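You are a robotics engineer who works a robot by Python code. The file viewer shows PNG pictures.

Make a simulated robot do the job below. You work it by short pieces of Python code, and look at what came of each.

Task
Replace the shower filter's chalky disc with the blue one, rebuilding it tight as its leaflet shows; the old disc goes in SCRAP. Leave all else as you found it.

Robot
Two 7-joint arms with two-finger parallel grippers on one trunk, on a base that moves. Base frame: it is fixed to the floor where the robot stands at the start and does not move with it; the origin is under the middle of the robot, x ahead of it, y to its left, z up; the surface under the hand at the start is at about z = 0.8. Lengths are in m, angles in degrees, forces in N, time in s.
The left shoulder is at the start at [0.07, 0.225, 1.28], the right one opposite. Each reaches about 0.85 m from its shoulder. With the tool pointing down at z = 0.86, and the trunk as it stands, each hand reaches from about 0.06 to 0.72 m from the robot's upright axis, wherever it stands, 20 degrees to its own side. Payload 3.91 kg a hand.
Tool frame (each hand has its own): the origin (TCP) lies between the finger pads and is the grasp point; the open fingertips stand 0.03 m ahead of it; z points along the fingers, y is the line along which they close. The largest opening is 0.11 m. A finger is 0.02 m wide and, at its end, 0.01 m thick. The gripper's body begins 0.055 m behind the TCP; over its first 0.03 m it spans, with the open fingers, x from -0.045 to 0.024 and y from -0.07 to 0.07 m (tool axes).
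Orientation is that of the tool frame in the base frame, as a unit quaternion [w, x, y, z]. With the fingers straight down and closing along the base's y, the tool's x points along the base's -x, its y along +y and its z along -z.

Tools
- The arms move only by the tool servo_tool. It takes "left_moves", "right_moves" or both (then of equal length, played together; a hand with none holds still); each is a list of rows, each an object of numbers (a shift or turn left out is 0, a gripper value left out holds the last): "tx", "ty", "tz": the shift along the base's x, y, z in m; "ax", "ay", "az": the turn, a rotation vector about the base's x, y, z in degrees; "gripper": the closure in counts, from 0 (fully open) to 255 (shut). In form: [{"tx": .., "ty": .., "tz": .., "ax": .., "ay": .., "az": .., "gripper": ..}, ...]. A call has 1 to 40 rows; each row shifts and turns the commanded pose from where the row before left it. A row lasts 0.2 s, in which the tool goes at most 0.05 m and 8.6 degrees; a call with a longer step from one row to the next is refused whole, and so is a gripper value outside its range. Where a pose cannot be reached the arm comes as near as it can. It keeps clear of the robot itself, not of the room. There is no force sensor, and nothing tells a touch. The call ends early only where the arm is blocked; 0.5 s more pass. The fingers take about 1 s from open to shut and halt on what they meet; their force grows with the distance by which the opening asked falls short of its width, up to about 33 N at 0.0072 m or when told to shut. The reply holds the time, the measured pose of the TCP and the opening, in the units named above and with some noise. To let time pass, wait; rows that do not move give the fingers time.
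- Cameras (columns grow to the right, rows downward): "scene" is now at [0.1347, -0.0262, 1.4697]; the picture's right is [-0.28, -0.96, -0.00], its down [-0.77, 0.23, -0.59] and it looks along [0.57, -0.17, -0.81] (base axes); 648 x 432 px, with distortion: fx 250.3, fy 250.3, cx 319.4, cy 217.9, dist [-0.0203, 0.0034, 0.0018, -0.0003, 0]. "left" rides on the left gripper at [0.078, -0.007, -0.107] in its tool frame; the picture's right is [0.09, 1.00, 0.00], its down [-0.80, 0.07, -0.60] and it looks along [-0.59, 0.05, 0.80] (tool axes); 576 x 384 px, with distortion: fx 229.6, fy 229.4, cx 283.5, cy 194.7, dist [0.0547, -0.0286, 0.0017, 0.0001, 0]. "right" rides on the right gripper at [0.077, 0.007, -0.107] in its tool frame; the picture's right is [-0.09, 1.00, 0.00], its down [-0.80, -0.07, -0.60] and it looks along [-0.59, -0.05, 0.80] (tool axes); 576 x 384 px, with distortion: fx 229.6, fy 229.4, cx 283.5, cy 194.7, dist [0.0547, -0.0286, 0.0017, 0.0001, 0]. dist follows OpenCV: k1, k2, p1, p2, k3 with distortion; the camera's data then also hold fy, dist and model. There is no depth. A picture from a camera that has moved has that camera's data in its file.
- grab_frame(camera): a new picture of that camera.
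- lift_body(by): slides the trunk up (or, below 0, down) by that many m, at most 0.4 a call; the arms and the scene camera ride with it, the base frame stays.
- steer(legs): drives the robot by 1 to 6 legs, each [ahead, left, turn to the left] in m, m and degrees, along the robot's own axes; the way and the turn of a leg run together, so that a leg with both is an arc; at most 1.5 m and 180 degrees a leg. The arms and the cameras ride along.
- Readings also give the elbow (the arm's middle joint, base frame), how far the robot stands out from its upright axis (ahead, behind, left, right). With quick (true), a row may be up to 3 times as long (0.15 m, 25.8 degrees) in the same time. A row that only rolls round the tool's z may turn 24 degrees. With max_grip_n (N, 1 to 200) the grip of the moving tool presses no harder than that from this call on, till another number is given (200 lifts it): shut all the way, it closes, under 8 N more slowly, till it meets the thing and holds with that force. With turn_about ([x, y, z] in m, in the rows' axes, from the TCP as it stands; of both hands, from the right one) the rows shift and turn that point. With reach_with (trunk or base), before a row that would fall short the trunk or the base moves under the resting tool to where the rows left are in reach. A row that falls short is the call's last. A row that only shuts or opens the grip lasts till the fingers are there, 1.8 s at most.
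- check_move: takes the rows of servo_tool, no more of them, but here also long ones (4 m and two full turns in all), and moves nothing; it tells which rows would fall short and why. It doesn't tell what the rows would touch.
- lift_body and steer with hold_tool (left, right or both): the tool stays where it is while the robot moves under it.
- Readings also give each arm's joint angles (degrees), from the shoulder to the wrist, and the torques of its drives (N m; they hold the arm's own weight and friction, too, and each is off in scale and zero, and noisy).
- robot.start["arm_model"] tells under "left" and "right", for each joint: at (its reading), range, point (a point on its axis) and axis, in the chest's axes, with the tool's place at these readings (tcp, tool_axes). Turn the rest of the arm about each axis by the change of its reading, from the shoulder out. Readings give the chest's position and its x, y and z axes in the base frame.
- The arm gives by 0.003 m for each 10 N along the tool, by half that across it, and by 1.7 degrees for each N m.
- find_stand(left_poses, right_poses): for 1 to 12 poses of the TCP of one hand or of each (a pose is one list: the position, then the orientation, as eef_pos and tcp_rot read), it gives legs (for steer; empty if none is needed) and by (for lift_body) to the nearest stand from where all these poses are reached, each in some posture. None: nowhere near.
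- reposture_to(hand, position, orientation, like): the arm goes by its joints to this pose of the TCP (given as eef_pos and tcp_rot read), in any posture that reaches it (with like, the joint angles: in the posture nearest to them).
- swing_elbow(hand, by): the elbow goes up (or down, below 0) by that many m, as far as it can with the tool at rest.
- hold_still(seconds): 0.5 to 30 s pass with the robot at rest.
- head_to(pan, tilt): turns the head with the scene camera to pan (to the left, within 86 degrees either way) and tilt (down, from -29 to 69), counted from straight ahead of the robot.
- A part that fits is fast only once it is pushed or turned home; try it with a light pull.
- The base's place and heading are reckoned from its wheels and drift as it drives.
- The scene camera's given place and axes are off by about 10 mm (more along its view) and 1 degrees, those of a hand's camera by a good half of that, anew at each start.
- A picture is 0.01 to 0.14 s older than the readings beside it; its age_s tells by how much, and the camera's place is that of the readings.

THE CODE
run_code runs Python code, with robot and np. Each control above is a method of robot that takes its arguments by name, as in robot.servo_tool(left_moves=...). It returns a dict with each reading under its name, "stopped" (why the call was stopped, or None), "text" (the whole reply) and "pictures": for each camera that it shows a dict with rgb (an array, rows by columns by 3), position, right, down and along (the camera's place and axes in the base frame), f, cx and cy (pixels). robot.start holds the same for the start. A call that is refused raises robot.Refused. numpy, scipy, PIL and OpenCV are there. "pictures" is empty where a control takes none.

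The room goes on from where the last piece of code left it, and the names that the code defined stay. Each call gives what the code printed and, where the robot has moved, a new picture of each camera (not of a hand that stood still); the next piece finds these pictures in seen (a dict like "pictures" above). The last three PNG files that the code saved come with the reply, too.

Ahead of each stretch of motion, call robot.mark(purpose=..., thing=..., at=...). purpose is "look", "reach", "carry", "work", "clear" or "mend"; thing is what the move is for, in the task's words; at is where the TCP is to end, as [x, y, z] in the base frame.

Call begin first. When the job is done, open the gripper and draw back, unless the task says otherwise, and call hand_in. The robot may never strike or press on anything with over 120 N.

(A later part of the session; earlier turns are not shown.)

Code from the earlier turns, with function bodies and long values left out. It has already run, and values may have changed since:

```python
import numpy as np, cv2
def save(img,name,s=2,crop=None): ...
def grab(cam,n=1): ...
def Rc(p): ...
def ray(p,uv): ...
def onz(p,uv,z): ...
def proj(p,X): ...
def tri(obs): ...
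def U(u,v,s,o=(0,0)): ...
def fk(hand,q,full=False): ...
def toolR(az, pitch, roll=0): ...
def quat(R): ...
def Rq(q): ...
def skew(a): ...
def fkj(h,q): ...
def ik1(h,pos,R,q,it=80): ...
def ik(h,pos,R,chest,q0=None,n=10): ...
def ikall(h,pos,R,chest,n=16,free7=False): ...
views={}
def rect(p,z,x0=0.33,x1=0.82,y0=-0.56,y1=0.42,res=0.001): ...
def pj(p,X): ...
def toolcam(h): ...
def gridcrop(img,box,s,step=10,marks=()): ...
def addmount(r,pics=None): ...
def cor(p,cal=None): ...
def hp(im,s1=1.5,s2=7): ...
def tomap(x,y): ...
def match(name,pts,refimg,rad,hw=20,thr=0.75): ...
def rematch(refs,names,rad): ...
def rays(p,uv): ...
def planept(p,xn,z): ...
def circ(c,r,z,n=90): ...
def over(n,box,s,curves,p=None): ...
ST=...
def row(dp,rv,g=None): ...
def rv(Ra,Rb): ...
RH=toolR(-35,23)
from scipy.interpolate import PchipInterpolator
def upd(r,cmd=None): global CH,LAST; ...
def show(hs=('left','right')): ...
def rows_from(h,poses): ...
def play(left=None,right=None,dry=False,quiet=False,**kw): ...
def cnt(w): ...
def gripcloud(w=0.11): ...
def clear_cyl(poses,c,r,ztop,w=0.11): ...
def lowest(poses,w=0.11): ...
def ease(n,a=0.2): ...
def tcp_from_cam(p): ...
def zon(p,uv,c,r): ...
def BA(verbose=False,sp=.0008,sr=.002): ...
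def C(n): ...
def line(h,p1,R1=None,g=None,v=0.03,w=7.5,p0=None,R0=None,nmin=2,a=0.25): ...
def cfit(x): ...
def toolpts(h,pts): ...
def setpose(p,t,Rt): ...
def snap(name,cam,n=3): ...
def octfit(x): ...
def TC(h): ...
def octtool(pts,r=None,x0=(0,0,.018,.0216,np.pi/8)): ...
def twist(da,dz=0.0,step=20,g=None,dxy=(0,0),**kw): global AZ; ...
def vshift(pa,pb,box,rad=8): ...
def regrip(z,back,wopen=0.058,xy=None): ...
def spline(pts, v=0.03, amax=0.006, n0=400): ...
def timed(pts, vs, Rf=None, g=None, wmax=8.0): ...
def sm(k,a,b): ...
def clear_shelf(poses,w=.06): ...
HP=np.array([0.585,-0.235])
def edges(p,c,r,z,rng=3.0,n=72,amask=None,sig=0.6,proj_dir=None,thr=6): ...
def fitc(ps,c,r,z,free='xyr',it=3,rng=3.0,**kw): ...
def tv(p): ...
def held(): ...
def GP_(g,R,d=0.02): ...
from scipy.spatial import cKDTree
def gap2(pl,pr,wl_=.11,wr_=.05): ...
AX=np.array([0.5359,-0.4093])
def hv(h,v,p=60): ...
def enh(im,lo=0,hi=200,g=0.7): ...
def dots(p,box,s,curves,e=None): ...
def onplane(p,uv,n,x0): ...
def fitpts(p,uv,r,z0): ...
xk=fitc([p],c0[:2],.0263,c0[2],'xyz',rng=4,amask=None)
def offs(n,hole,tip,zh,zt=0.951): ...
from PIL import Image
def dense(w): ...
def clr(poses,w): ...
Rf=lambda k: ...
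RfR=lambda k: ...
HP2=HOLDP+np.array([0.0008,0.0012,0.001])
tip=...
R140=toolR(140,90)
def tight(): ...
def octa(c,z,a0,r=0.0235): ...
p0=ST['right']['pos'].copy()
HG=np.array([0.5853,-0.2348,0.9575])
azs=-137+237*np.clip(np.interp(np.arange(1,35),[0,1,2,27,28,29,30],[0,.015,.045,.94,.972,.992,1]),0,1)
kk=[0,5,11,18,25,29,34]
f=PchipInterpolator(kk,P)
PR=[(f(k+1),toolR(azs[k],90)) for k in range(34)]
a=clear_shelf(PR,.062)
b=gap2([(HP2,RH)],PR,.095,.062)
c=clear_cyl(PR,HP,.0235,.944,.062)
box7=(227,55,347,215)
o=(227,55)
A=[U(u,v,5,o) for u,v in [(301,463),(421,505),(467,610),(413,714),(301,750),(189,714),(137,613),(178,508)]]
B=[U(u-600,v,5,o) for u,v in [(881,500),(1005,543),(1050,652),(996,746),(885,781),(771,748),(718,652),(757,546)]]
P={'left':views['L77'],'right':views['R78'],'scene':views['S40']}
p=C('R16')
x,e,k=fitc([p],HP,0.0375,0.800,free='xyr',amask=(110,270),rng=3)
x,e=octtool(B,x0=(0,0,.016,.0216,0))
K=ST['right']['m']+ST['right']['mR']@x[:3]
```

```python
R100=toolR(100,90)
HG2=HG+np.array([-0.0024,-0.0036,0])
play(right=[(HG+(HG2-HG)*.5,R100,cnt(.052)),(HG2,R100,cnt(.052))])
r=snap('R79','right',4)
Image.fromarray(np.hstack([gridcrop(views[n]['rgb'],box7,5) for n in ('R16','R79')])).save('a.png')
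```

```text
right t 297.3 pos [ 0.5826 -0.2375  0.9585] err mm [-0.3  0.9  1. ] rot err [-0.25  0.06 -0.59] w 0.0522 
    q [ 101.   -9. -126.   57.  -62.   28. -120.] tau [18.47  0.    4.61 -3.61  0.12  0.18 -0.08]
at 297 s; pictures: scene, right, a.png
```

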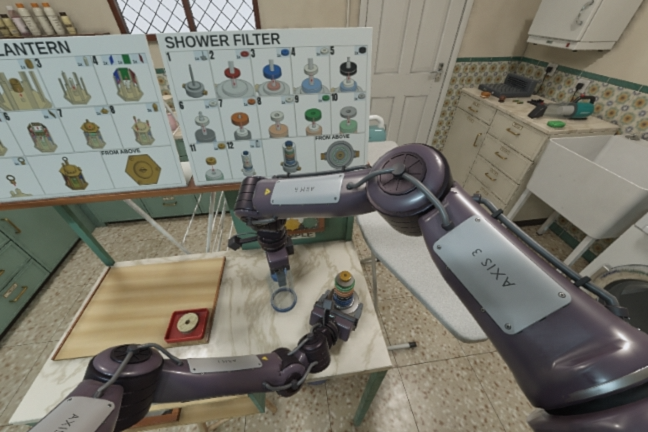

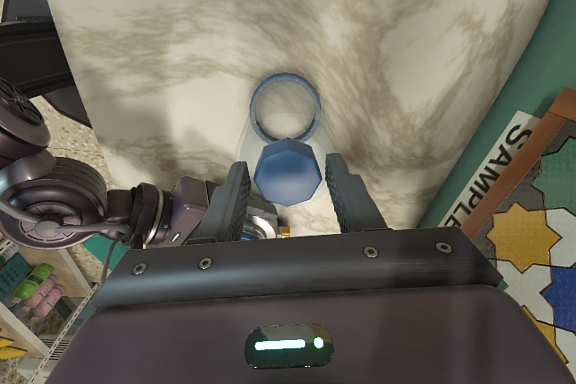

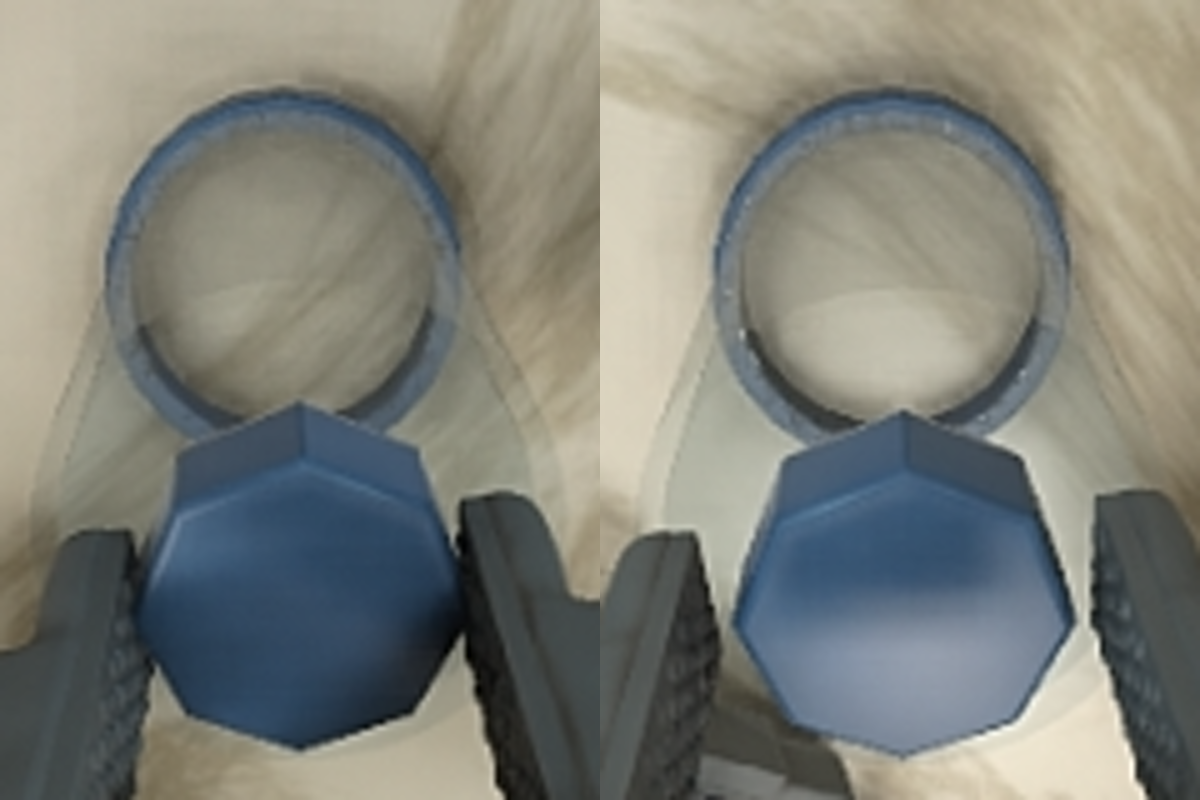

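```python
play(right=[(HG2,R100,255)])
HA=np.array([0.5360,-0.4090,1.132])
wps=[HG2,HG2+[0,0,0.025],[0.574,-0.248,1.065],[0.560,-0.295,1.135],[0.543,-0.370,1.150],[0.5365,-0.404,1.143],HA]
RfR=lambda k: toolR(np.interp(k,[0,1,5,6],[100,100,139,140]),90)
PR=timed(wps,[.007,.020,.030,.030,.022,.010,.005],RfR,wmax=6)
def hcloud(q,h=0.161):
    return np.vstack([circ(q[0][:2],.040,z,36) for z in np.linspace(q[0][2]-h,q[0][2]-.035,14)])
LC=cKDTree(HP2+gripcloud(.095)@RH.T)
def hcl(q):
    X=hcloud(q); dr=np.linalg.norm(X[:,:2]-AX[:2],axis=1)-.026; dz=X[:,2]-.953
    return np.where((dr>0)&(dz>0),np.hypot(dr,dz),np.maximum(dr,dz)).min(), LC.query(X)[0].min()
print(len(PR)); print(np.array([hcl(q) for q in PR]).T.round(3)); print(clear_shelf(PR,.045).round(3))
play(right=PR,dry=True)
r=snap('R80','right',4)
Image.fromarray(np.hstack([gridcrop(views[n]['rgb'],box7,5) for n in ('R15','R80')])).save('a.png')
```

```text
right t 298.6 pos [ 0.5829 -0.2376  0.9595] err mm [-0.   0.8  2. ] rot err [ 0.05  0.41 -0.59] w 0.0426 
    q [ 101.   -9. -126.   57.  -62.   29. -120.] tau [18.38 -0.18  4.26 -3.13  0.06  0.01 -0.08]
16
[[0.111 0.111 0.111 0.108 0.103 0.097 0.084 0.067 0.048 0.035 0.035 0.036 0.034 0.031 0.026 0.023]
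 [0.056 0.056 0.055 0.052 0.049 0.053 0.065 0.051 0.032 0.022 0.021 0.024 0.024 0.022 0.018 0.016]]
[0.049 0.049 0.04  0.037 0.027 0.03  0.033 0.038 0.048 0.056 0.062 0.066 0.068 0.069 0.068 0.067]
16 rows: every row is in reach
at 299 s; pictures: scene, right, a.png
```

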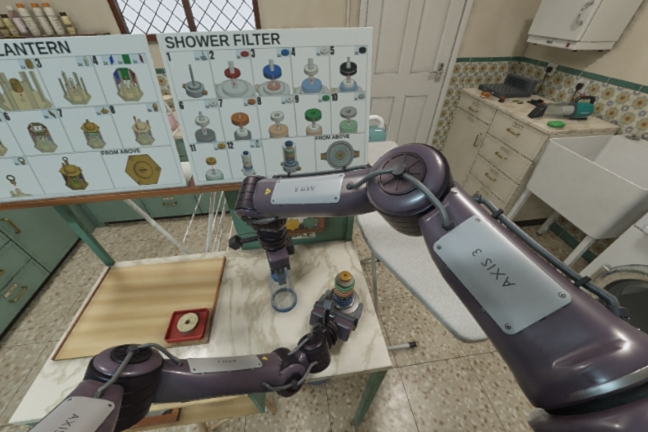

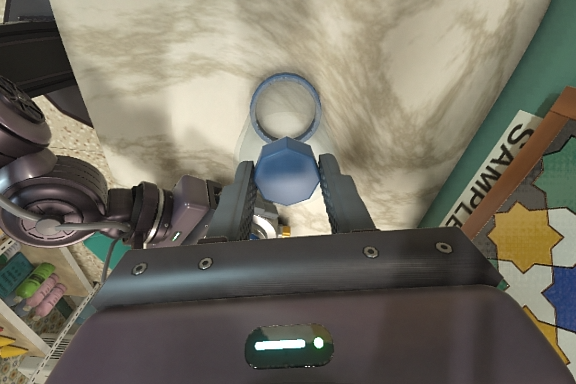

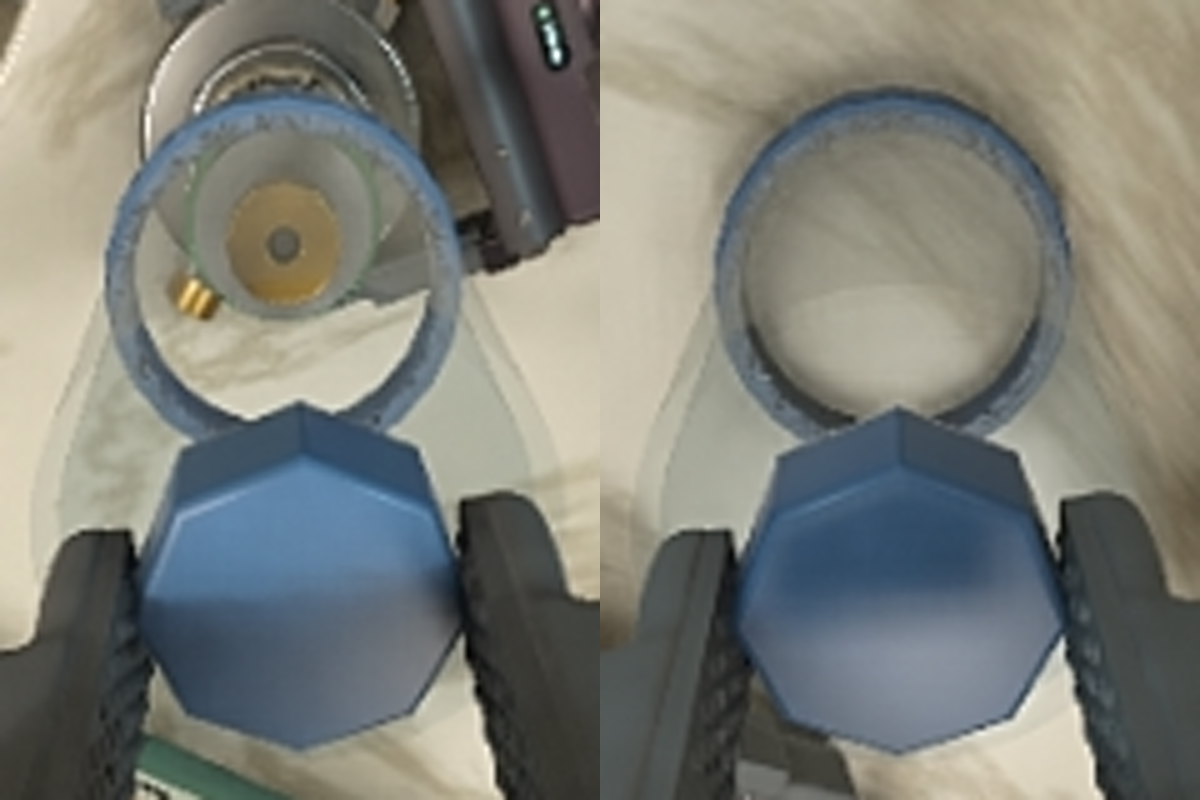

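```python
robot.mark(purpose='carry',thing='clear housing',at=[0.536,-0.409,0.997])
play(right=PR); AZ=140.0
r=snap('R81','right',5)
Image.fromarray(np.hstack([gridcrop(views[n]['rgb'],box7,5) for n in ('R15','R81')])).save('a.png')
```

```text
right t 303.0 pos [ 0.535  -0.4079  1.1339] err mm [-1.   1.1  1.9] rot err [ 0.23  0.28 -0.35] w 0.0426 
    q [ 133.   22. -129.   94.  -67.   37. -164.] tau [16.38 -1.37  5.95 -5.2   0.16  0.   -0.05]
at 303 s; pictures: scene, right, a.png
```

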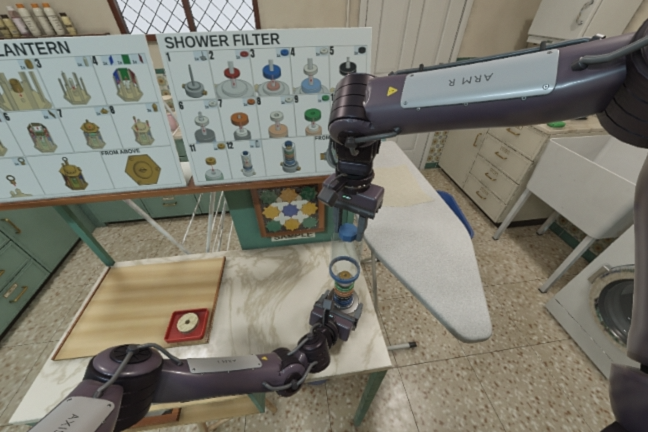

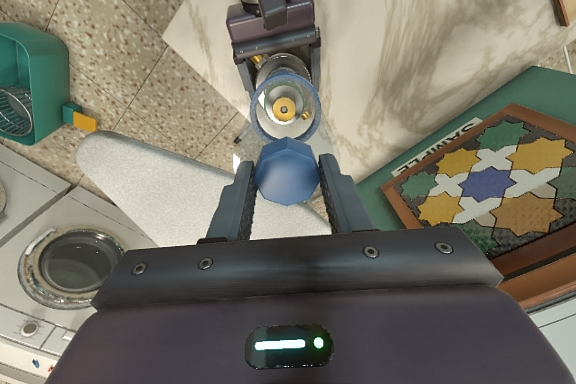

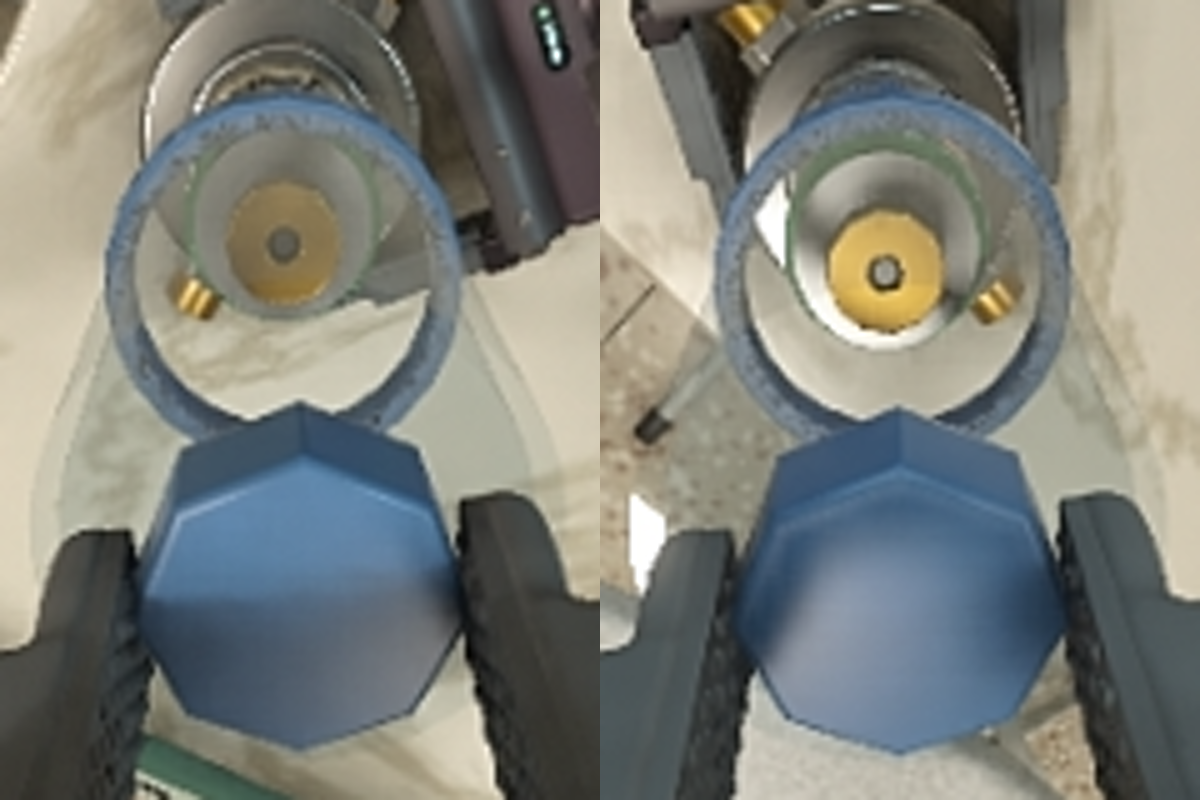

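```python
p=C('R81'); zt=ST['right']['m'][2]
x,e,k=fitc([p],AX,0.040,zt-0.1595,free='xy',amask=(60,220),rng=3); print('ring',x.round(4),e,k)
ringc=x[:2].copy()
tip=onz(p,U(886-600,271,5,(227,55)),0.951); print('rod tip',tip.round(4))
B=[U(u-600,v,5,(227,55)) for u,v in [(900,467),(1021,510),(1067,617),(1013,719),(903,753),(789,719),(737,617),(776,512)]]
xk,e=octtool(B,x0=(0,0,.016,.0216,0)); K=ST['right']['m']+ST['right']['mR']@xk[:3]; print('knob tool',xk.round(4),e,'base',K.round(4))
print('ring in tool',(ST['right']['mR'].T@(np.r_[ringc,zt-.1595]-ST['right']['m'])).round(4))
p=C('R80'); x,e,k=fitc([p],HP,0.040,0.800,free='xy',amask=(20,180),rng=3); print('ring R80',x.round(4),e,k)
p=C('R15'); x,e,k=fitc([p],AX,0.040,p['position'][2]-.1079-.1615,free='xy',amask=(135,295),rng=3); print('ring R15',x.round(4),e,k, onz(p,U(284,243,5,(227,55)),0.951).round(4))
```

```text
Traceback (most recent call last):
  File "code133", line 2, in <module>
    x,e,k=fitc([p],AX,0.040,zt-0.1595,free='xy',amask=(60,220),rng=3); print('ring',x.round(4),e,k)
          ~~~~^^^^^^^^^^^^^^^^^^^^^^^^^^^^^^^^^^^^^^^^^^^^^^^^^^^^^^^
  File "code49", line 17, in fitc
    E_=[(p,rays(p,edges(p,x[:2],x[2],x[3],rng if k==0 else max(1.5,rng/2),**kw))) for p in ps]
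           ~~~~^^^^^^^^^^^^^^^^^^^^^^^^^^^^^^^^^^^^^^^^^^^^^^^^^^^^^^^^^^^^^^^^^
  File "code12", line 59, in rays
    x=cv2.undistortPointsIter(np.array(uv,np.float64).reshape(-1,1,2),K(p),np.array(p['dist'],float),None,None,(3,30,1e-9))[:,0]
                                                                      ~^^^
TypeError: 'numpy.ndarray' object is not callable
at 303 s; pictures: none, as the robot has not moved
```

```python
def K(p): return np.array([[p['f'],0,p['cx']],[0,p.get('fy',p['f']),p['cy']],[0,0,1]],float)
print({k:v for k,v in views['R81'].items() if k!='rgb'})
def meas():
    p=C('R81'); zt=ST['right']['m'][2]
    x,e,k=fitc([p],AX,0.040,zt-0.1595,free='xy',amask=(60,220),rng=3); print('ring',x.round(4),e,k)
    ringc=x[:2].copy()
    tip=onz(p,U(886-600,271,5,(227,55)),0.951); print('rod tip',tip.round(4))
    B=[U(u-600,v,5,(227,55)) for u,v in [(900,467),(1021,510),(1067,617),(1013,719),(903,753),(789,719),(737,617),(776,512)]]
    xk,e=octtool(B,x0=(0,0,.016,.0216,0)); kn=ST['right']['m']+ST['right']['mR']@xk[:3]; print('knob tool',xk.round(4),e,'base',kn.round(4))
    print('ring in tool',(ST['right']['mR'].T@(np.r_[ringc,zt-.1595]-ST['right']['m'])).round(4))
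    p=C('R80'); x,e,k=fitc([p],HP,0.040,0.800,free='xy',amask=(20,180),rng=3); print('ring R80',x.round(4),e,k)
    p=C('R78'); x,e,k=fitc([p],HP,0.0375,0.800,free='xyr',amask=(20,180),rng=3); print('check R78 (was .5836 -.2375 .04)',x.round(4),e,k)
    p=C('R15'); x,e,k=fitc([p],AX,0.040,p['position'][2]-.1079-.1615,free='xy',amask=(135,295),rng=3); print('ring R15',x.round(4),e,k, onz(p,U(284,243,5,(227,55)),0.951).round(4))
meas()
```

```text
{'position': array([ 0.4811, -0.3526,  1.2413]), 'right': array([ 0.7124,  0.7017, -0.0016]), 'down': array([ 0.5672, -0.5746,  0.59  ]), 'along': array([ 0.4131, -0.4212, -0.8074]), 'f': 229.6, 'cx': 283.5, 'cy': 194.7, 'fy': 229.4, 'dist': array([ 0.0547, -0.0286,  0.0017,  0.0001,  0.    ]), 'model': 'radial', 'age_s': 0.117, 'cam': 'right', 'given': (array([ 0.4814, -0.3515,  1.2409]), array([[ 0.713 ,  0.5666,  0.4131],
       [ 0.7012, -0.5736, -0.4234],
       [-0.003 ,  0.5915, -0.8063]])), 'Rt': array([[-0.7616,  0.648 , -0.0047],
       [ 0.648 ,  0.7616,  0.0016],
       [ 0.0046, -0.0018, -1.    ]]), 'tcp': array([ 0.5352, -0.4075,  1.1338])}
ring [ 0.5361 -0.4075  0.04    0.9744] 0.42 57
rod tip [ 0.5355 -0.4091  0.951 ]
knob tool [-0.0002 -0.0003  0.0185  0.0216  0.0867] 0.5693562064739649 base [ 0.5349 -0.4082  1.1154]
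ring in tool [-0.0016  0.0011  0.1595]
ring R80 [ 0.5825 -0.2373  0.04    0.8   ] 0.12 70
check R78 (was .5836 -.2375 .04) [ 0.5836 -0.2375  0.04    0.8   ] 0.1 70
ring R15 [ 0.5362 -0.4097  0.04    0.9871] 0.65 53 [ 0.5369 -0.4094  0.951 ]
at 303 s; pictures: none, as the robot has not moved
```

```python
HB=np.array([0.5357,-0.4093,1.011])
play(right=line('right',HB,v=0.014))
r=snap('R82','right',5); l=snap('L82','left',4)
save(r['rgb'],'a.png',7,(227,45,347,175))
Image.fromarray(np.hstack([gridcrop(views[n]['rgb'],(190,90,400,245),3) for n in ('L4','L82')])).save('b.png')
def ringfit(n,az):
    p=C(n); zt=p['position'][2]-.1079
    x,e,k=fitc([p],AX,0.040,zt-0.1595,free='xy',amask=(az-80,az+80),rng=3); print('ring',x.round(4),e,k)
    x,e,k=fitc([p],AX,0.0475,0.826,free='xy',amask=(az-55,az+55),rng=3); print('base',x.round(4),e,k)
ringfit('R82',140)
```

```text
right t 305.6 pos [ 0.5352 -0.4084  1.0141] err mm [-0.5  0.9  3.1] rot err [ 0.23  0.28 -0.35] w 0.0426 
    q [ 119.   22. -132.   95.  -58.   24. -160.] tau [18.28 -0.71  6.1  -3.19  0.14 -0.06 -0.09]
ring [ 0.5349 -0.4104  0.04    0.8551] 0.41 58
base [ 0.5351 -0.4079  0.0475  0.826 ] 0.69 58
at 306 s; pictures: scene, right, a.png, b.png
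```

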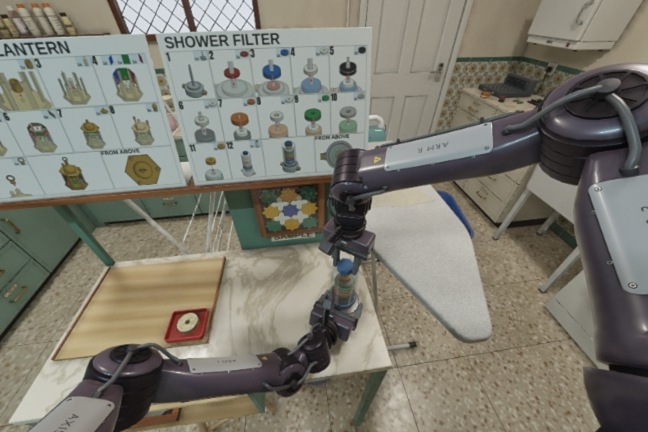

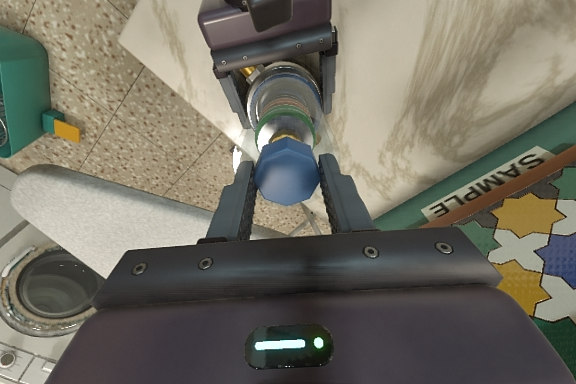

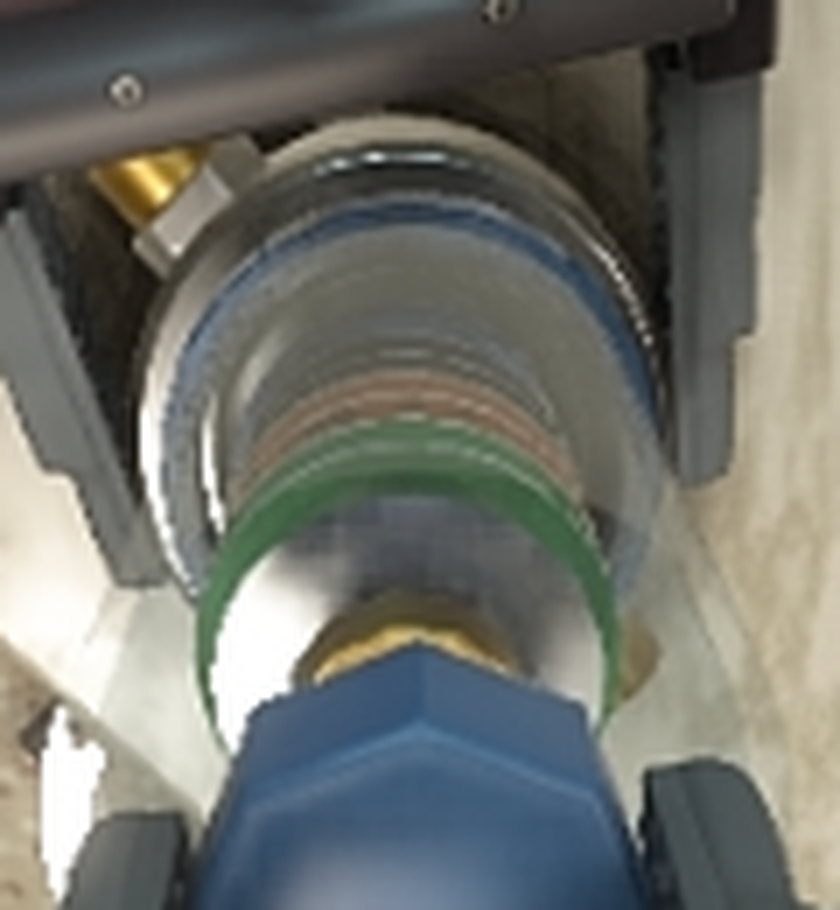

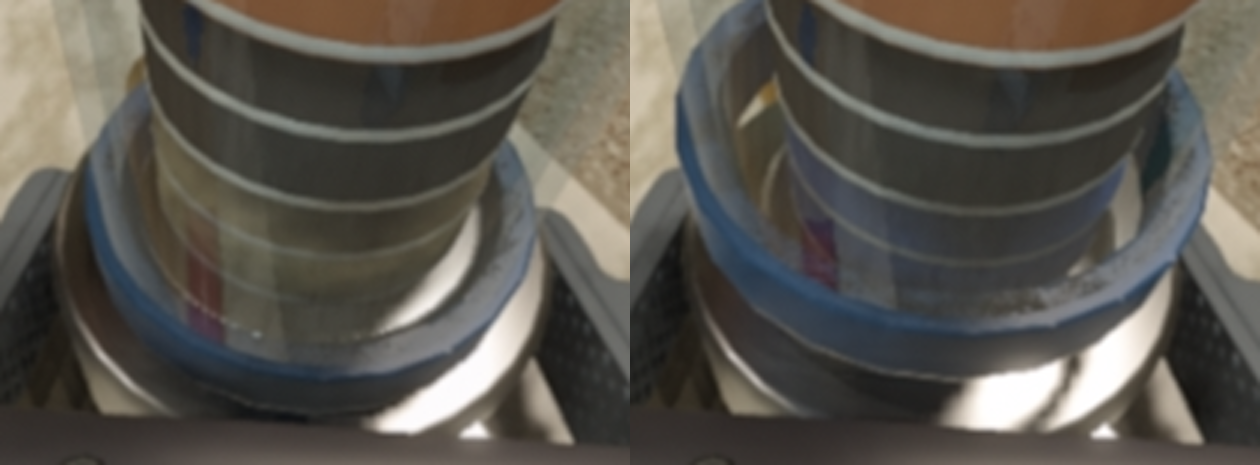

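```python
def lring(n,z0,free='xyz'):
    p=C(n)
    x,e,k=fitc([p],AX,0.040,z0,free=free,amask=(60,230),rng=3); return x,e,k
bx=(190,80,400,245)
Image.fromarray(np.hstack([over('L4',bx,3.5,[circ(AX,.040,.8415),circ(AX,.040,.8315),circ(AX,.026,.8817)]),over('L82',bx,3.5,[circ(AX,.040,.8625),circ(AX,.040,.8525),circ(AX,.026,.8817)])])).save('a.png')
bx=(237,55,337,150)
Image.fromarray(np.hstack([over('R81',bx,7,[circ(AX,.040,.9744),circ(AX,.040,.9844)]),over('R82',bx,7,[circ(AX,.040,.8551),circ(AX,.040,.8651),circ(AX,.048,.824)])])).save('b.png')
```

```text
at 306 s; pictures: a.png, b.png
```

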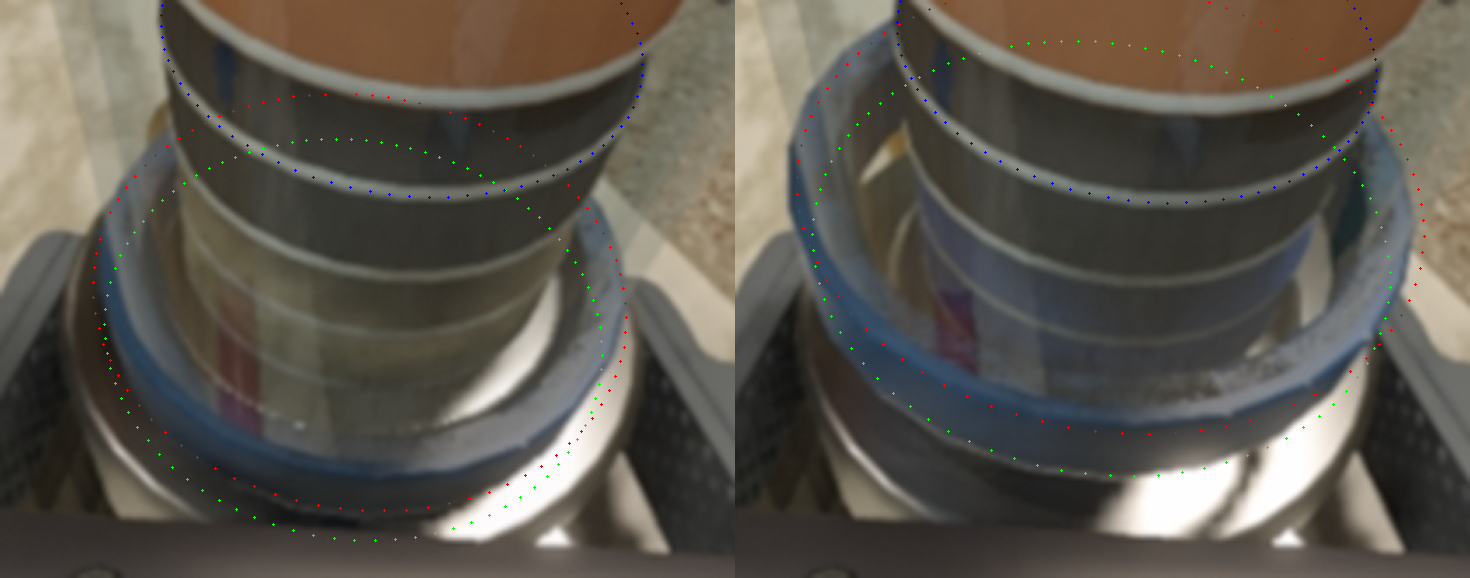

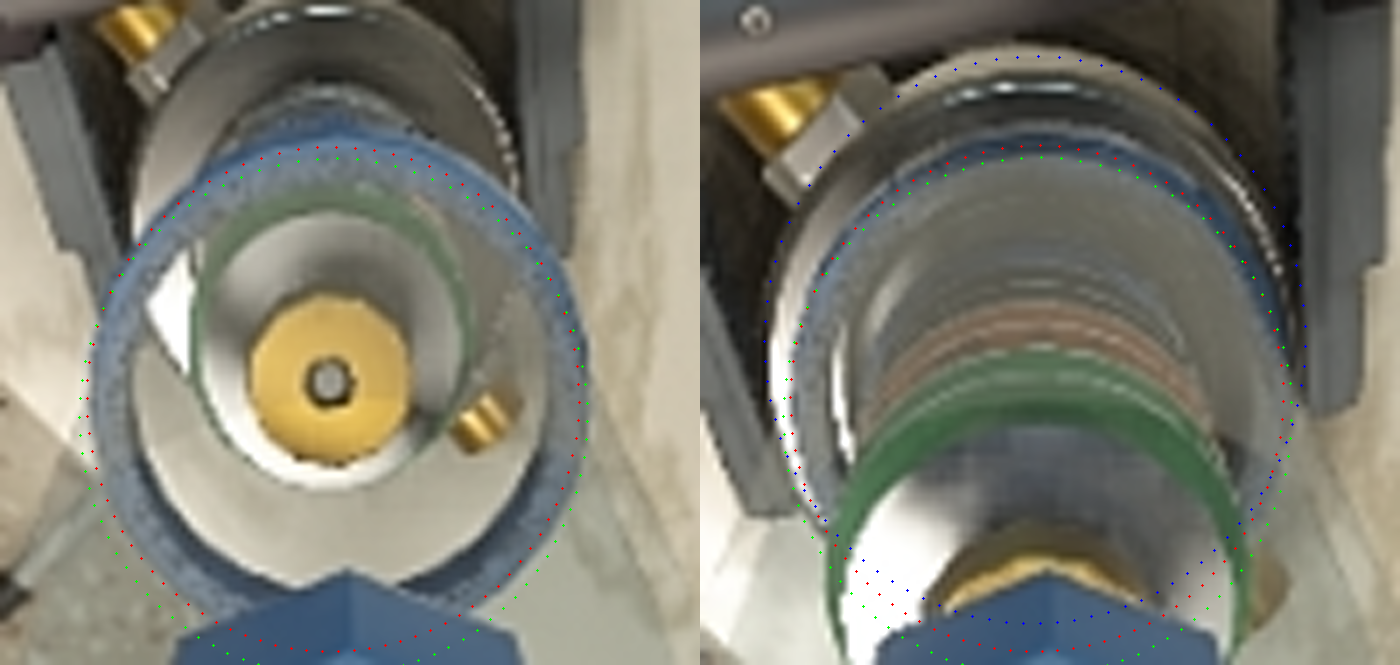

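```python
HC=HB+np.array([0.0007,-0.0018,0])
play(right=[(HC+[0,0,-0.001],R140)]+line('right',np.r_[HC[:2],0.996],v=0.004,p0=HC+[0,0,-0.001]))
r=snap('R83','right',4); l=snap('L83','left',4)
bx=(190,80,400,245)
Image.fromarray(np.hstack([over(n,bx,3.5,[circ(AX,.040,.8415)]) for n in ('L4','L83')])).save('a.png')
print(vshift(views['L4'],l,(262,205,305,222),rad=10))
for n in ('L5','L6','L7','L10'): print(n,vshift(views['L4'],views[n],(262,205,305,222),rad=10))
```

```text
right t 307.0 pos [ 0.5379 -0.4114  0.9992] err mm [ 1.5 -0.3  3.2] rot err [-0.03  0.25 -0.5 ] w 0.0426 
    q [ 117.   22. -133.   94.  -57.   23. -160.] tau [15.81 -1.96  5.54 -2.18  0.    0.49 -0.08]
(np.float64(2.0), np.float64(-5.0), 0.83)
L5 (np.float64(0.5), np.float64(-0.17), 0.97)
L6 (np.float64(0.0), np.float64(-1.67), 0.98)
L7 (np.float64(0.0), np.float64(-2.83), 0.97)
L10 (np.float64(-1.17), np.float64(7.17), 0.76)
at 307 s; pictures: scene, right, a.png
```

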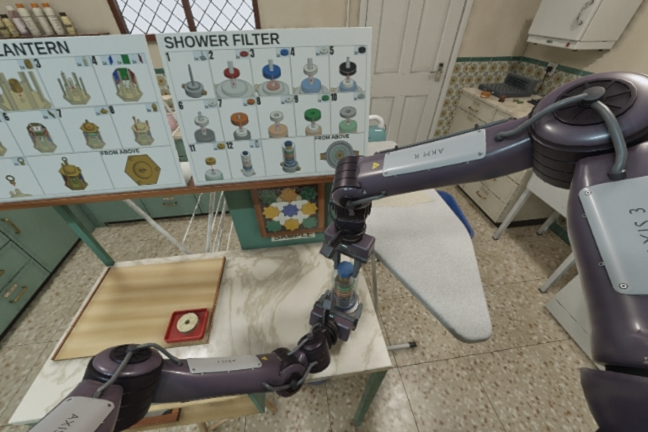

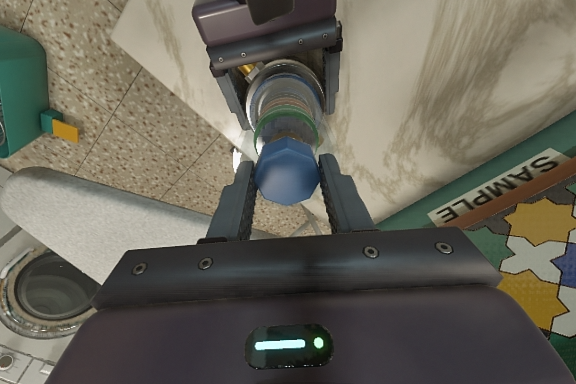

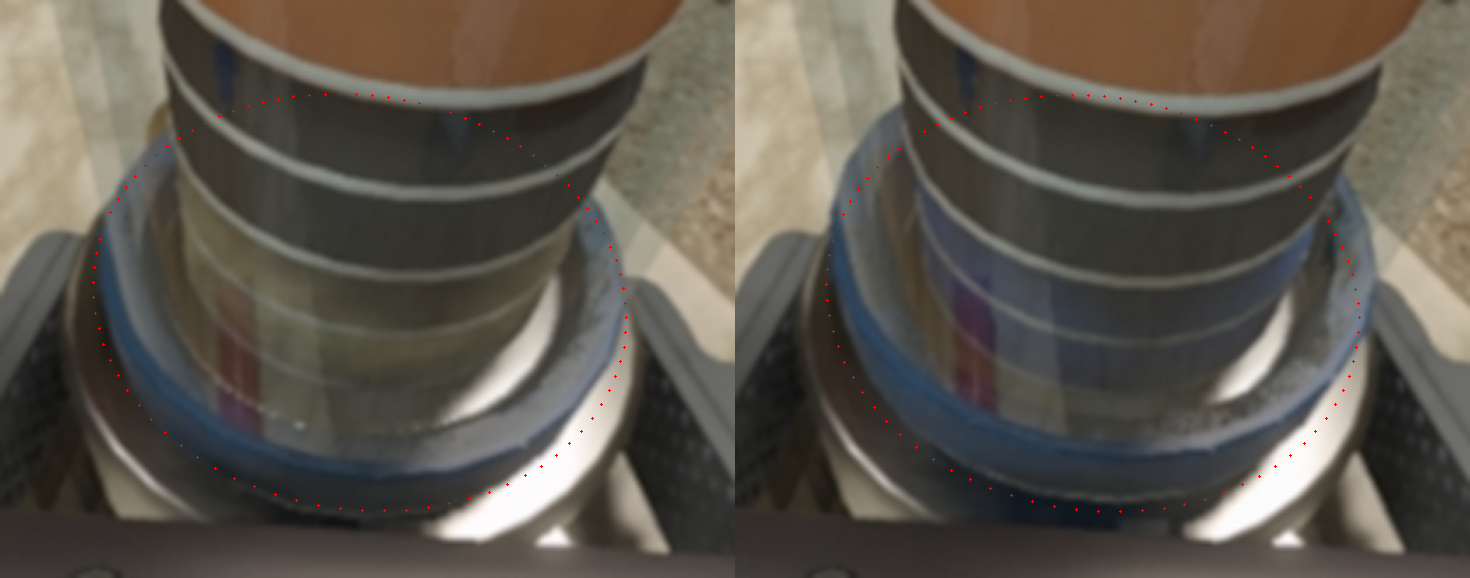

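```python
robot.mark(purpose='work',thing='clear housing (screw it down)',at=[0.5358,-0.4093,0.992])
p1=np.array([0.5357,-0.4096,0.9955]); pre=[(p1,toolR(136,90))]
sv=ST['right']['pos']; ST['right']['pos']=p1; AZ=136.0; ps=twist(-311,-0.0028,step=20); ST['right']['pos']=sv
play(right=pre+ps)
r=snap('R84','right',4); l=snap('L84','left',4)
Image.fromarray(np.hstack([over(n,bx,3.5,[circ(AX,.040,.8415)]) for n in ('L4','L84')])).save('a.png')
print(AZ,vshift(views['L4'],l,(262,205,305,222),rad=10)); show(['left'])
```

```text
right t 311.6 pos [ 0.5383 -0.4101  0.9968] err mm [ 2.6 -0.5  4.1] rot err [-0.21 -0.35 -0.41] w 0.0424 
    q [ 104.   29. -113.   91.  -73.   11.  147.] tau [14.04 -2.65  6.    0.68 -0.6   1.37 -0.01]
-175.0 (np.float64(1.0), np.float64(-2.83), 0.95)
left t 311.6 pos [ 0.5264 -0.4028  0.8264] err mm [ 1.2 -2.2 -1. ] rot err [ 0.07 -0.44 -0.31] w 0.0946 
    q [  50.   11. -114.   75.   33.  -33. -113.] tau [12.11 -2.81  4.53  4.02  0.42  0.23  0.07]
at 312 s; pictures: scene, right, a.png
```

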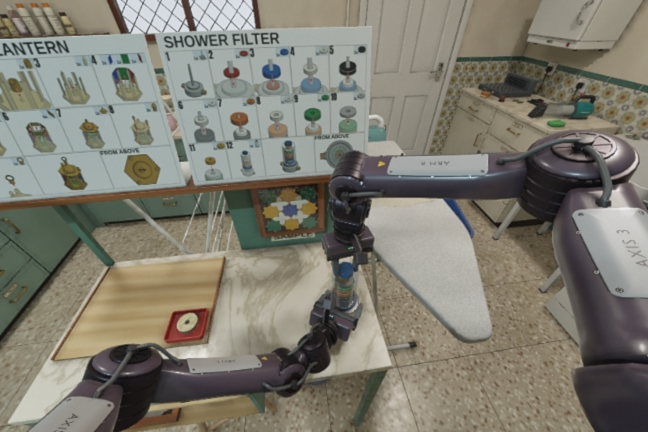

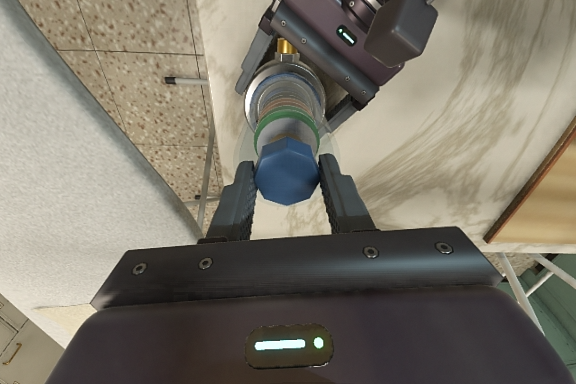

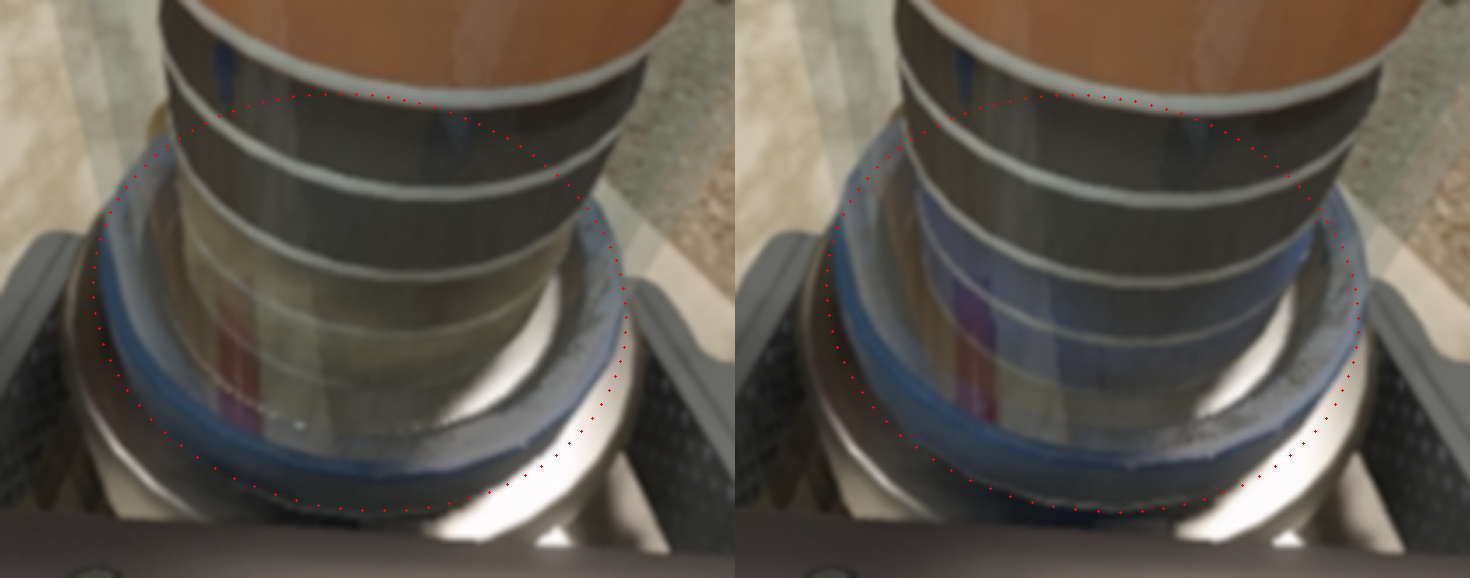

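```python
play(right=regrip(0.9945,315,0.058,xy=(0.5366,-0.4095)))
l0=snap('L85','left',4); print(vshift(views['L4'],l0,(262,205,305,222),rad=10))
r0=snap('R85','right',3)
play(right=twist(-315,-0.0030,step=21))
r=snap('R86','right',4); l=snap('L86','left',4)
Image.fromarray(np.hstack([over(n,bx,3.5,[circ(AX,.040,.8415)]) for n in ('L4','L86')])).save('a.png')
Image.fromarray(np.hstack([gridcrop(views[n]['rgb'],box7,4) for n in ('R84','R85','R86')])).save('b.png')
print(AZ,vshift(views['L4'],l,(262,205,305,222),rad=10)); show(['left'])
```

```text
right t 317.0 pos [ 0.5354 -0.4093  0.9983] err mm [-1.2  0.2  3.8] rot err [-0.32  0.12 -0.35] w 0.0427 
    q [ 116.   22. -132.   94.  -58.   22. -161.] tau [16.34 -1.71  6.36 -2.75  0.81  0.13 -0.09]
(np.float64(1.0), np.float64(-3.5), 0.95)
right t 321.3 pos [ 0.5352 -0.4098  0.9945] err mm [-1.4 -0.3  3. ] rot err [-0.23 -0.01 -0.53] w 0.0427 
    q [ 105.   28. -115.   91.  -72.   12.  147.] tau [17.13 -2.21  7.09 -1.65  0.62 -0.05 -0.15]
-175.0 (np.float64(0.0), np.float64(-1.0), 0.98)
left t 321.3 pos [ 0.5264 -0.4028  0.8263] err mm [ 1.2 -2.2 -1.1] rot err [ 0.05 -0.43 -0.07] w 0.0946 
    q [  50.   10. -114.   74.   33.  -33. -113.] tau [12.78 -3.63  5.29  3.97  1.11  0.36  0.04]
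at 321 s; pictures: scene, a.png, b.png
```

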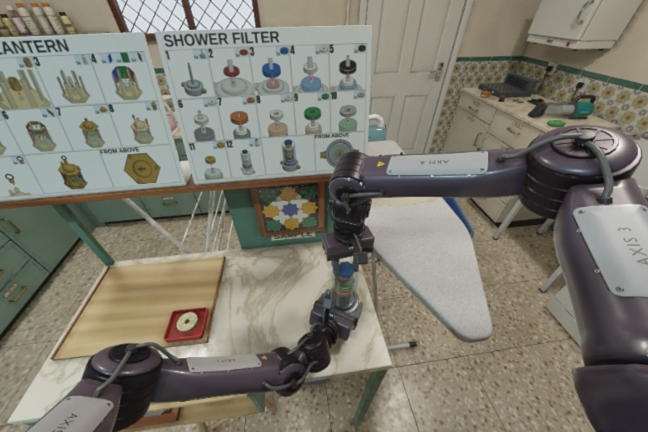

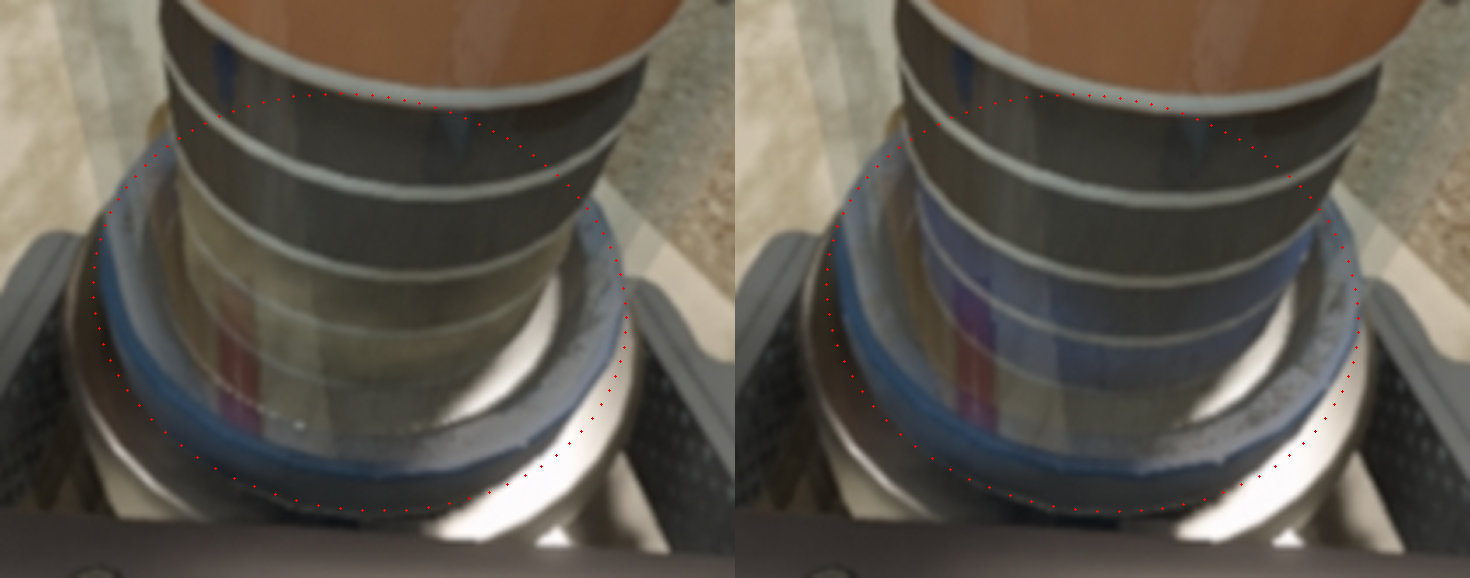

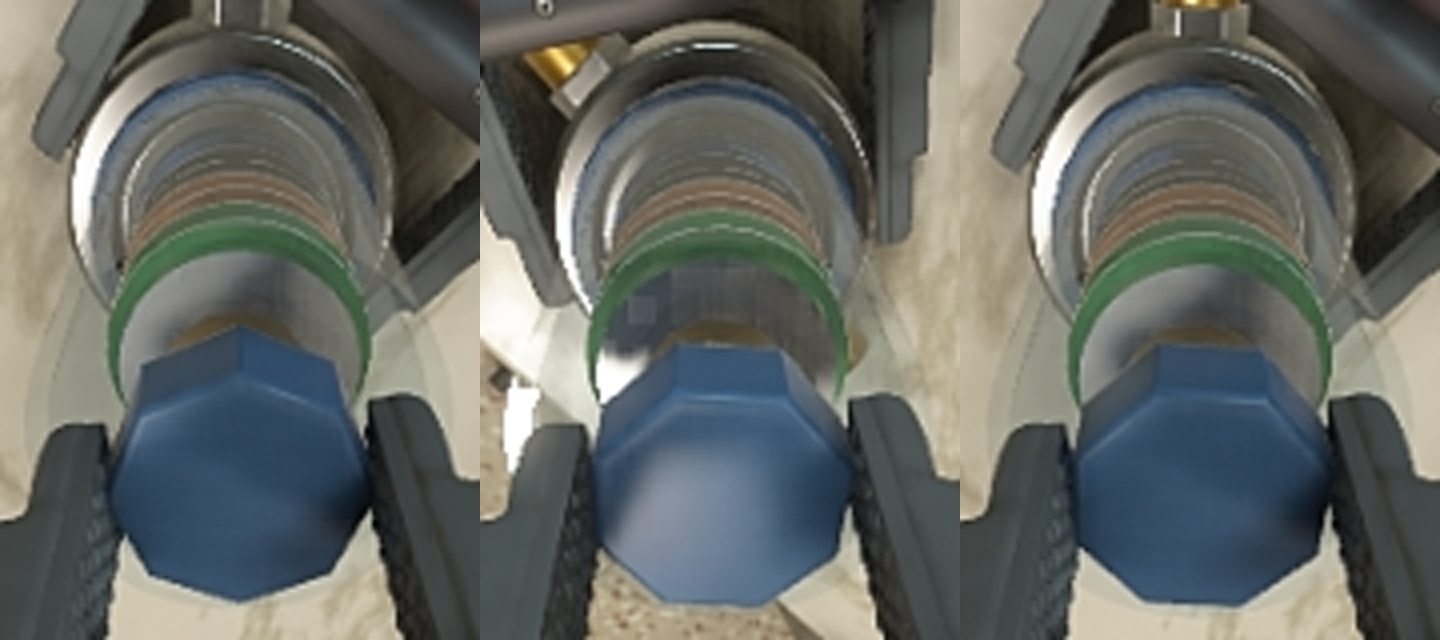

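```python
play(right=regrip(0.9925,315,0.060,xy=(0.5368,-0.4094)))
l0=snap('L87','left',4); print(vshift(views['L4'],l0,(262,205,305,222),rad=10))
r0=snap('R87','right',3)
w0=ST['right']['w']
for da in (-150,-60,-60,-60):
    play(right=twist(da,da*0.003/360,step=17 if da<-100 else 13))
    l=snap('L88','left',3); print('   ',AZ,vshift(views['L4'],l,(262,205,305,222),rad=10))
    if tight(): break
r=snap('R88','right',4)
Image.fromarray(np.hstack([over(n,bx,3.5,[circ(AX,.040,.8415)]) for n in ('L4','L88')])).save('a.png')
Image.fromarray(np.hstack([gridcrop(views[n]['rgb'],box7,4) for n in ('R86','R87','R88')])).save('b.png')
show(['left'])
```

```text
right t 326.7 pos [ 0.5353 -0.4088  0.9944] err mm [-1.5  0.6  1.9] rot err [-0.22  0.08  0.12] w 0.0427 
    q [ 116.   22. -131.   94.  -58.   22. -161.] tau [15.9  -2.19  6.41 -3.51  1.26 -0.45 -0.14]
(np.float64(-0.67), np.float64(-1.5), 0.93)
right t 329.4 pos [ 0.5355 -0.4091  0.9944] err mm [-1.3  0.3  3.1] rot err [ 0.13  0.22 -0.44] w 0.0427 
    q [ 105.   28. -116.   91.  -71.   13.  -18.] tau [16.88 -1.74  7.26 -1.13  0.83  0.14 -0.01]
    -10.0 (np.float64(0.83), np.float64(-0.17), 0.99)
right t 330.9 pos [ 0.5352 -0.4095  0.9939] err mm [-1.6 -0.1  3.1] rot err [ 0.25 -0.04 -0.37] w 0.0427 
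    q [ 104.   29. -115.   91.  -72.   12.   42.] tau [16.24 -1.45  7.37 -1.43  0.65  0.   -0.02]
    -70.0 (np.float64(0.5), np.float64(0.17), 0.98)
right t 332.4 pos [ 0.5371 -0.4074  0.994 ] err mm [0.3 2.  3.7] rot err [0.21 0.1  1.29] w 0.0427 
    q [ 104.   28. -114.   90.  -73.   12.  100.] tau [16.03 -0.61  5.98 -3.16  0.12 -0.3   0.73]
    -130.0 (np.float64(0.83), np.float64(1.17), 0.96)
left t 332.4 pos [ 0.5244 -0.4     0.8258] err mm [-0.8  0.6 -1.6] rot err [-0.04 -0.57 -1.54] w 0.0947 
    q [  50.   11. -114.   75.   32.  -32. -112.] tau [11.4  -4.05  5.59  3.96  1.13 -0.1   0.42]
at 332 s; pictures: scene, right, a.png, b.png
```

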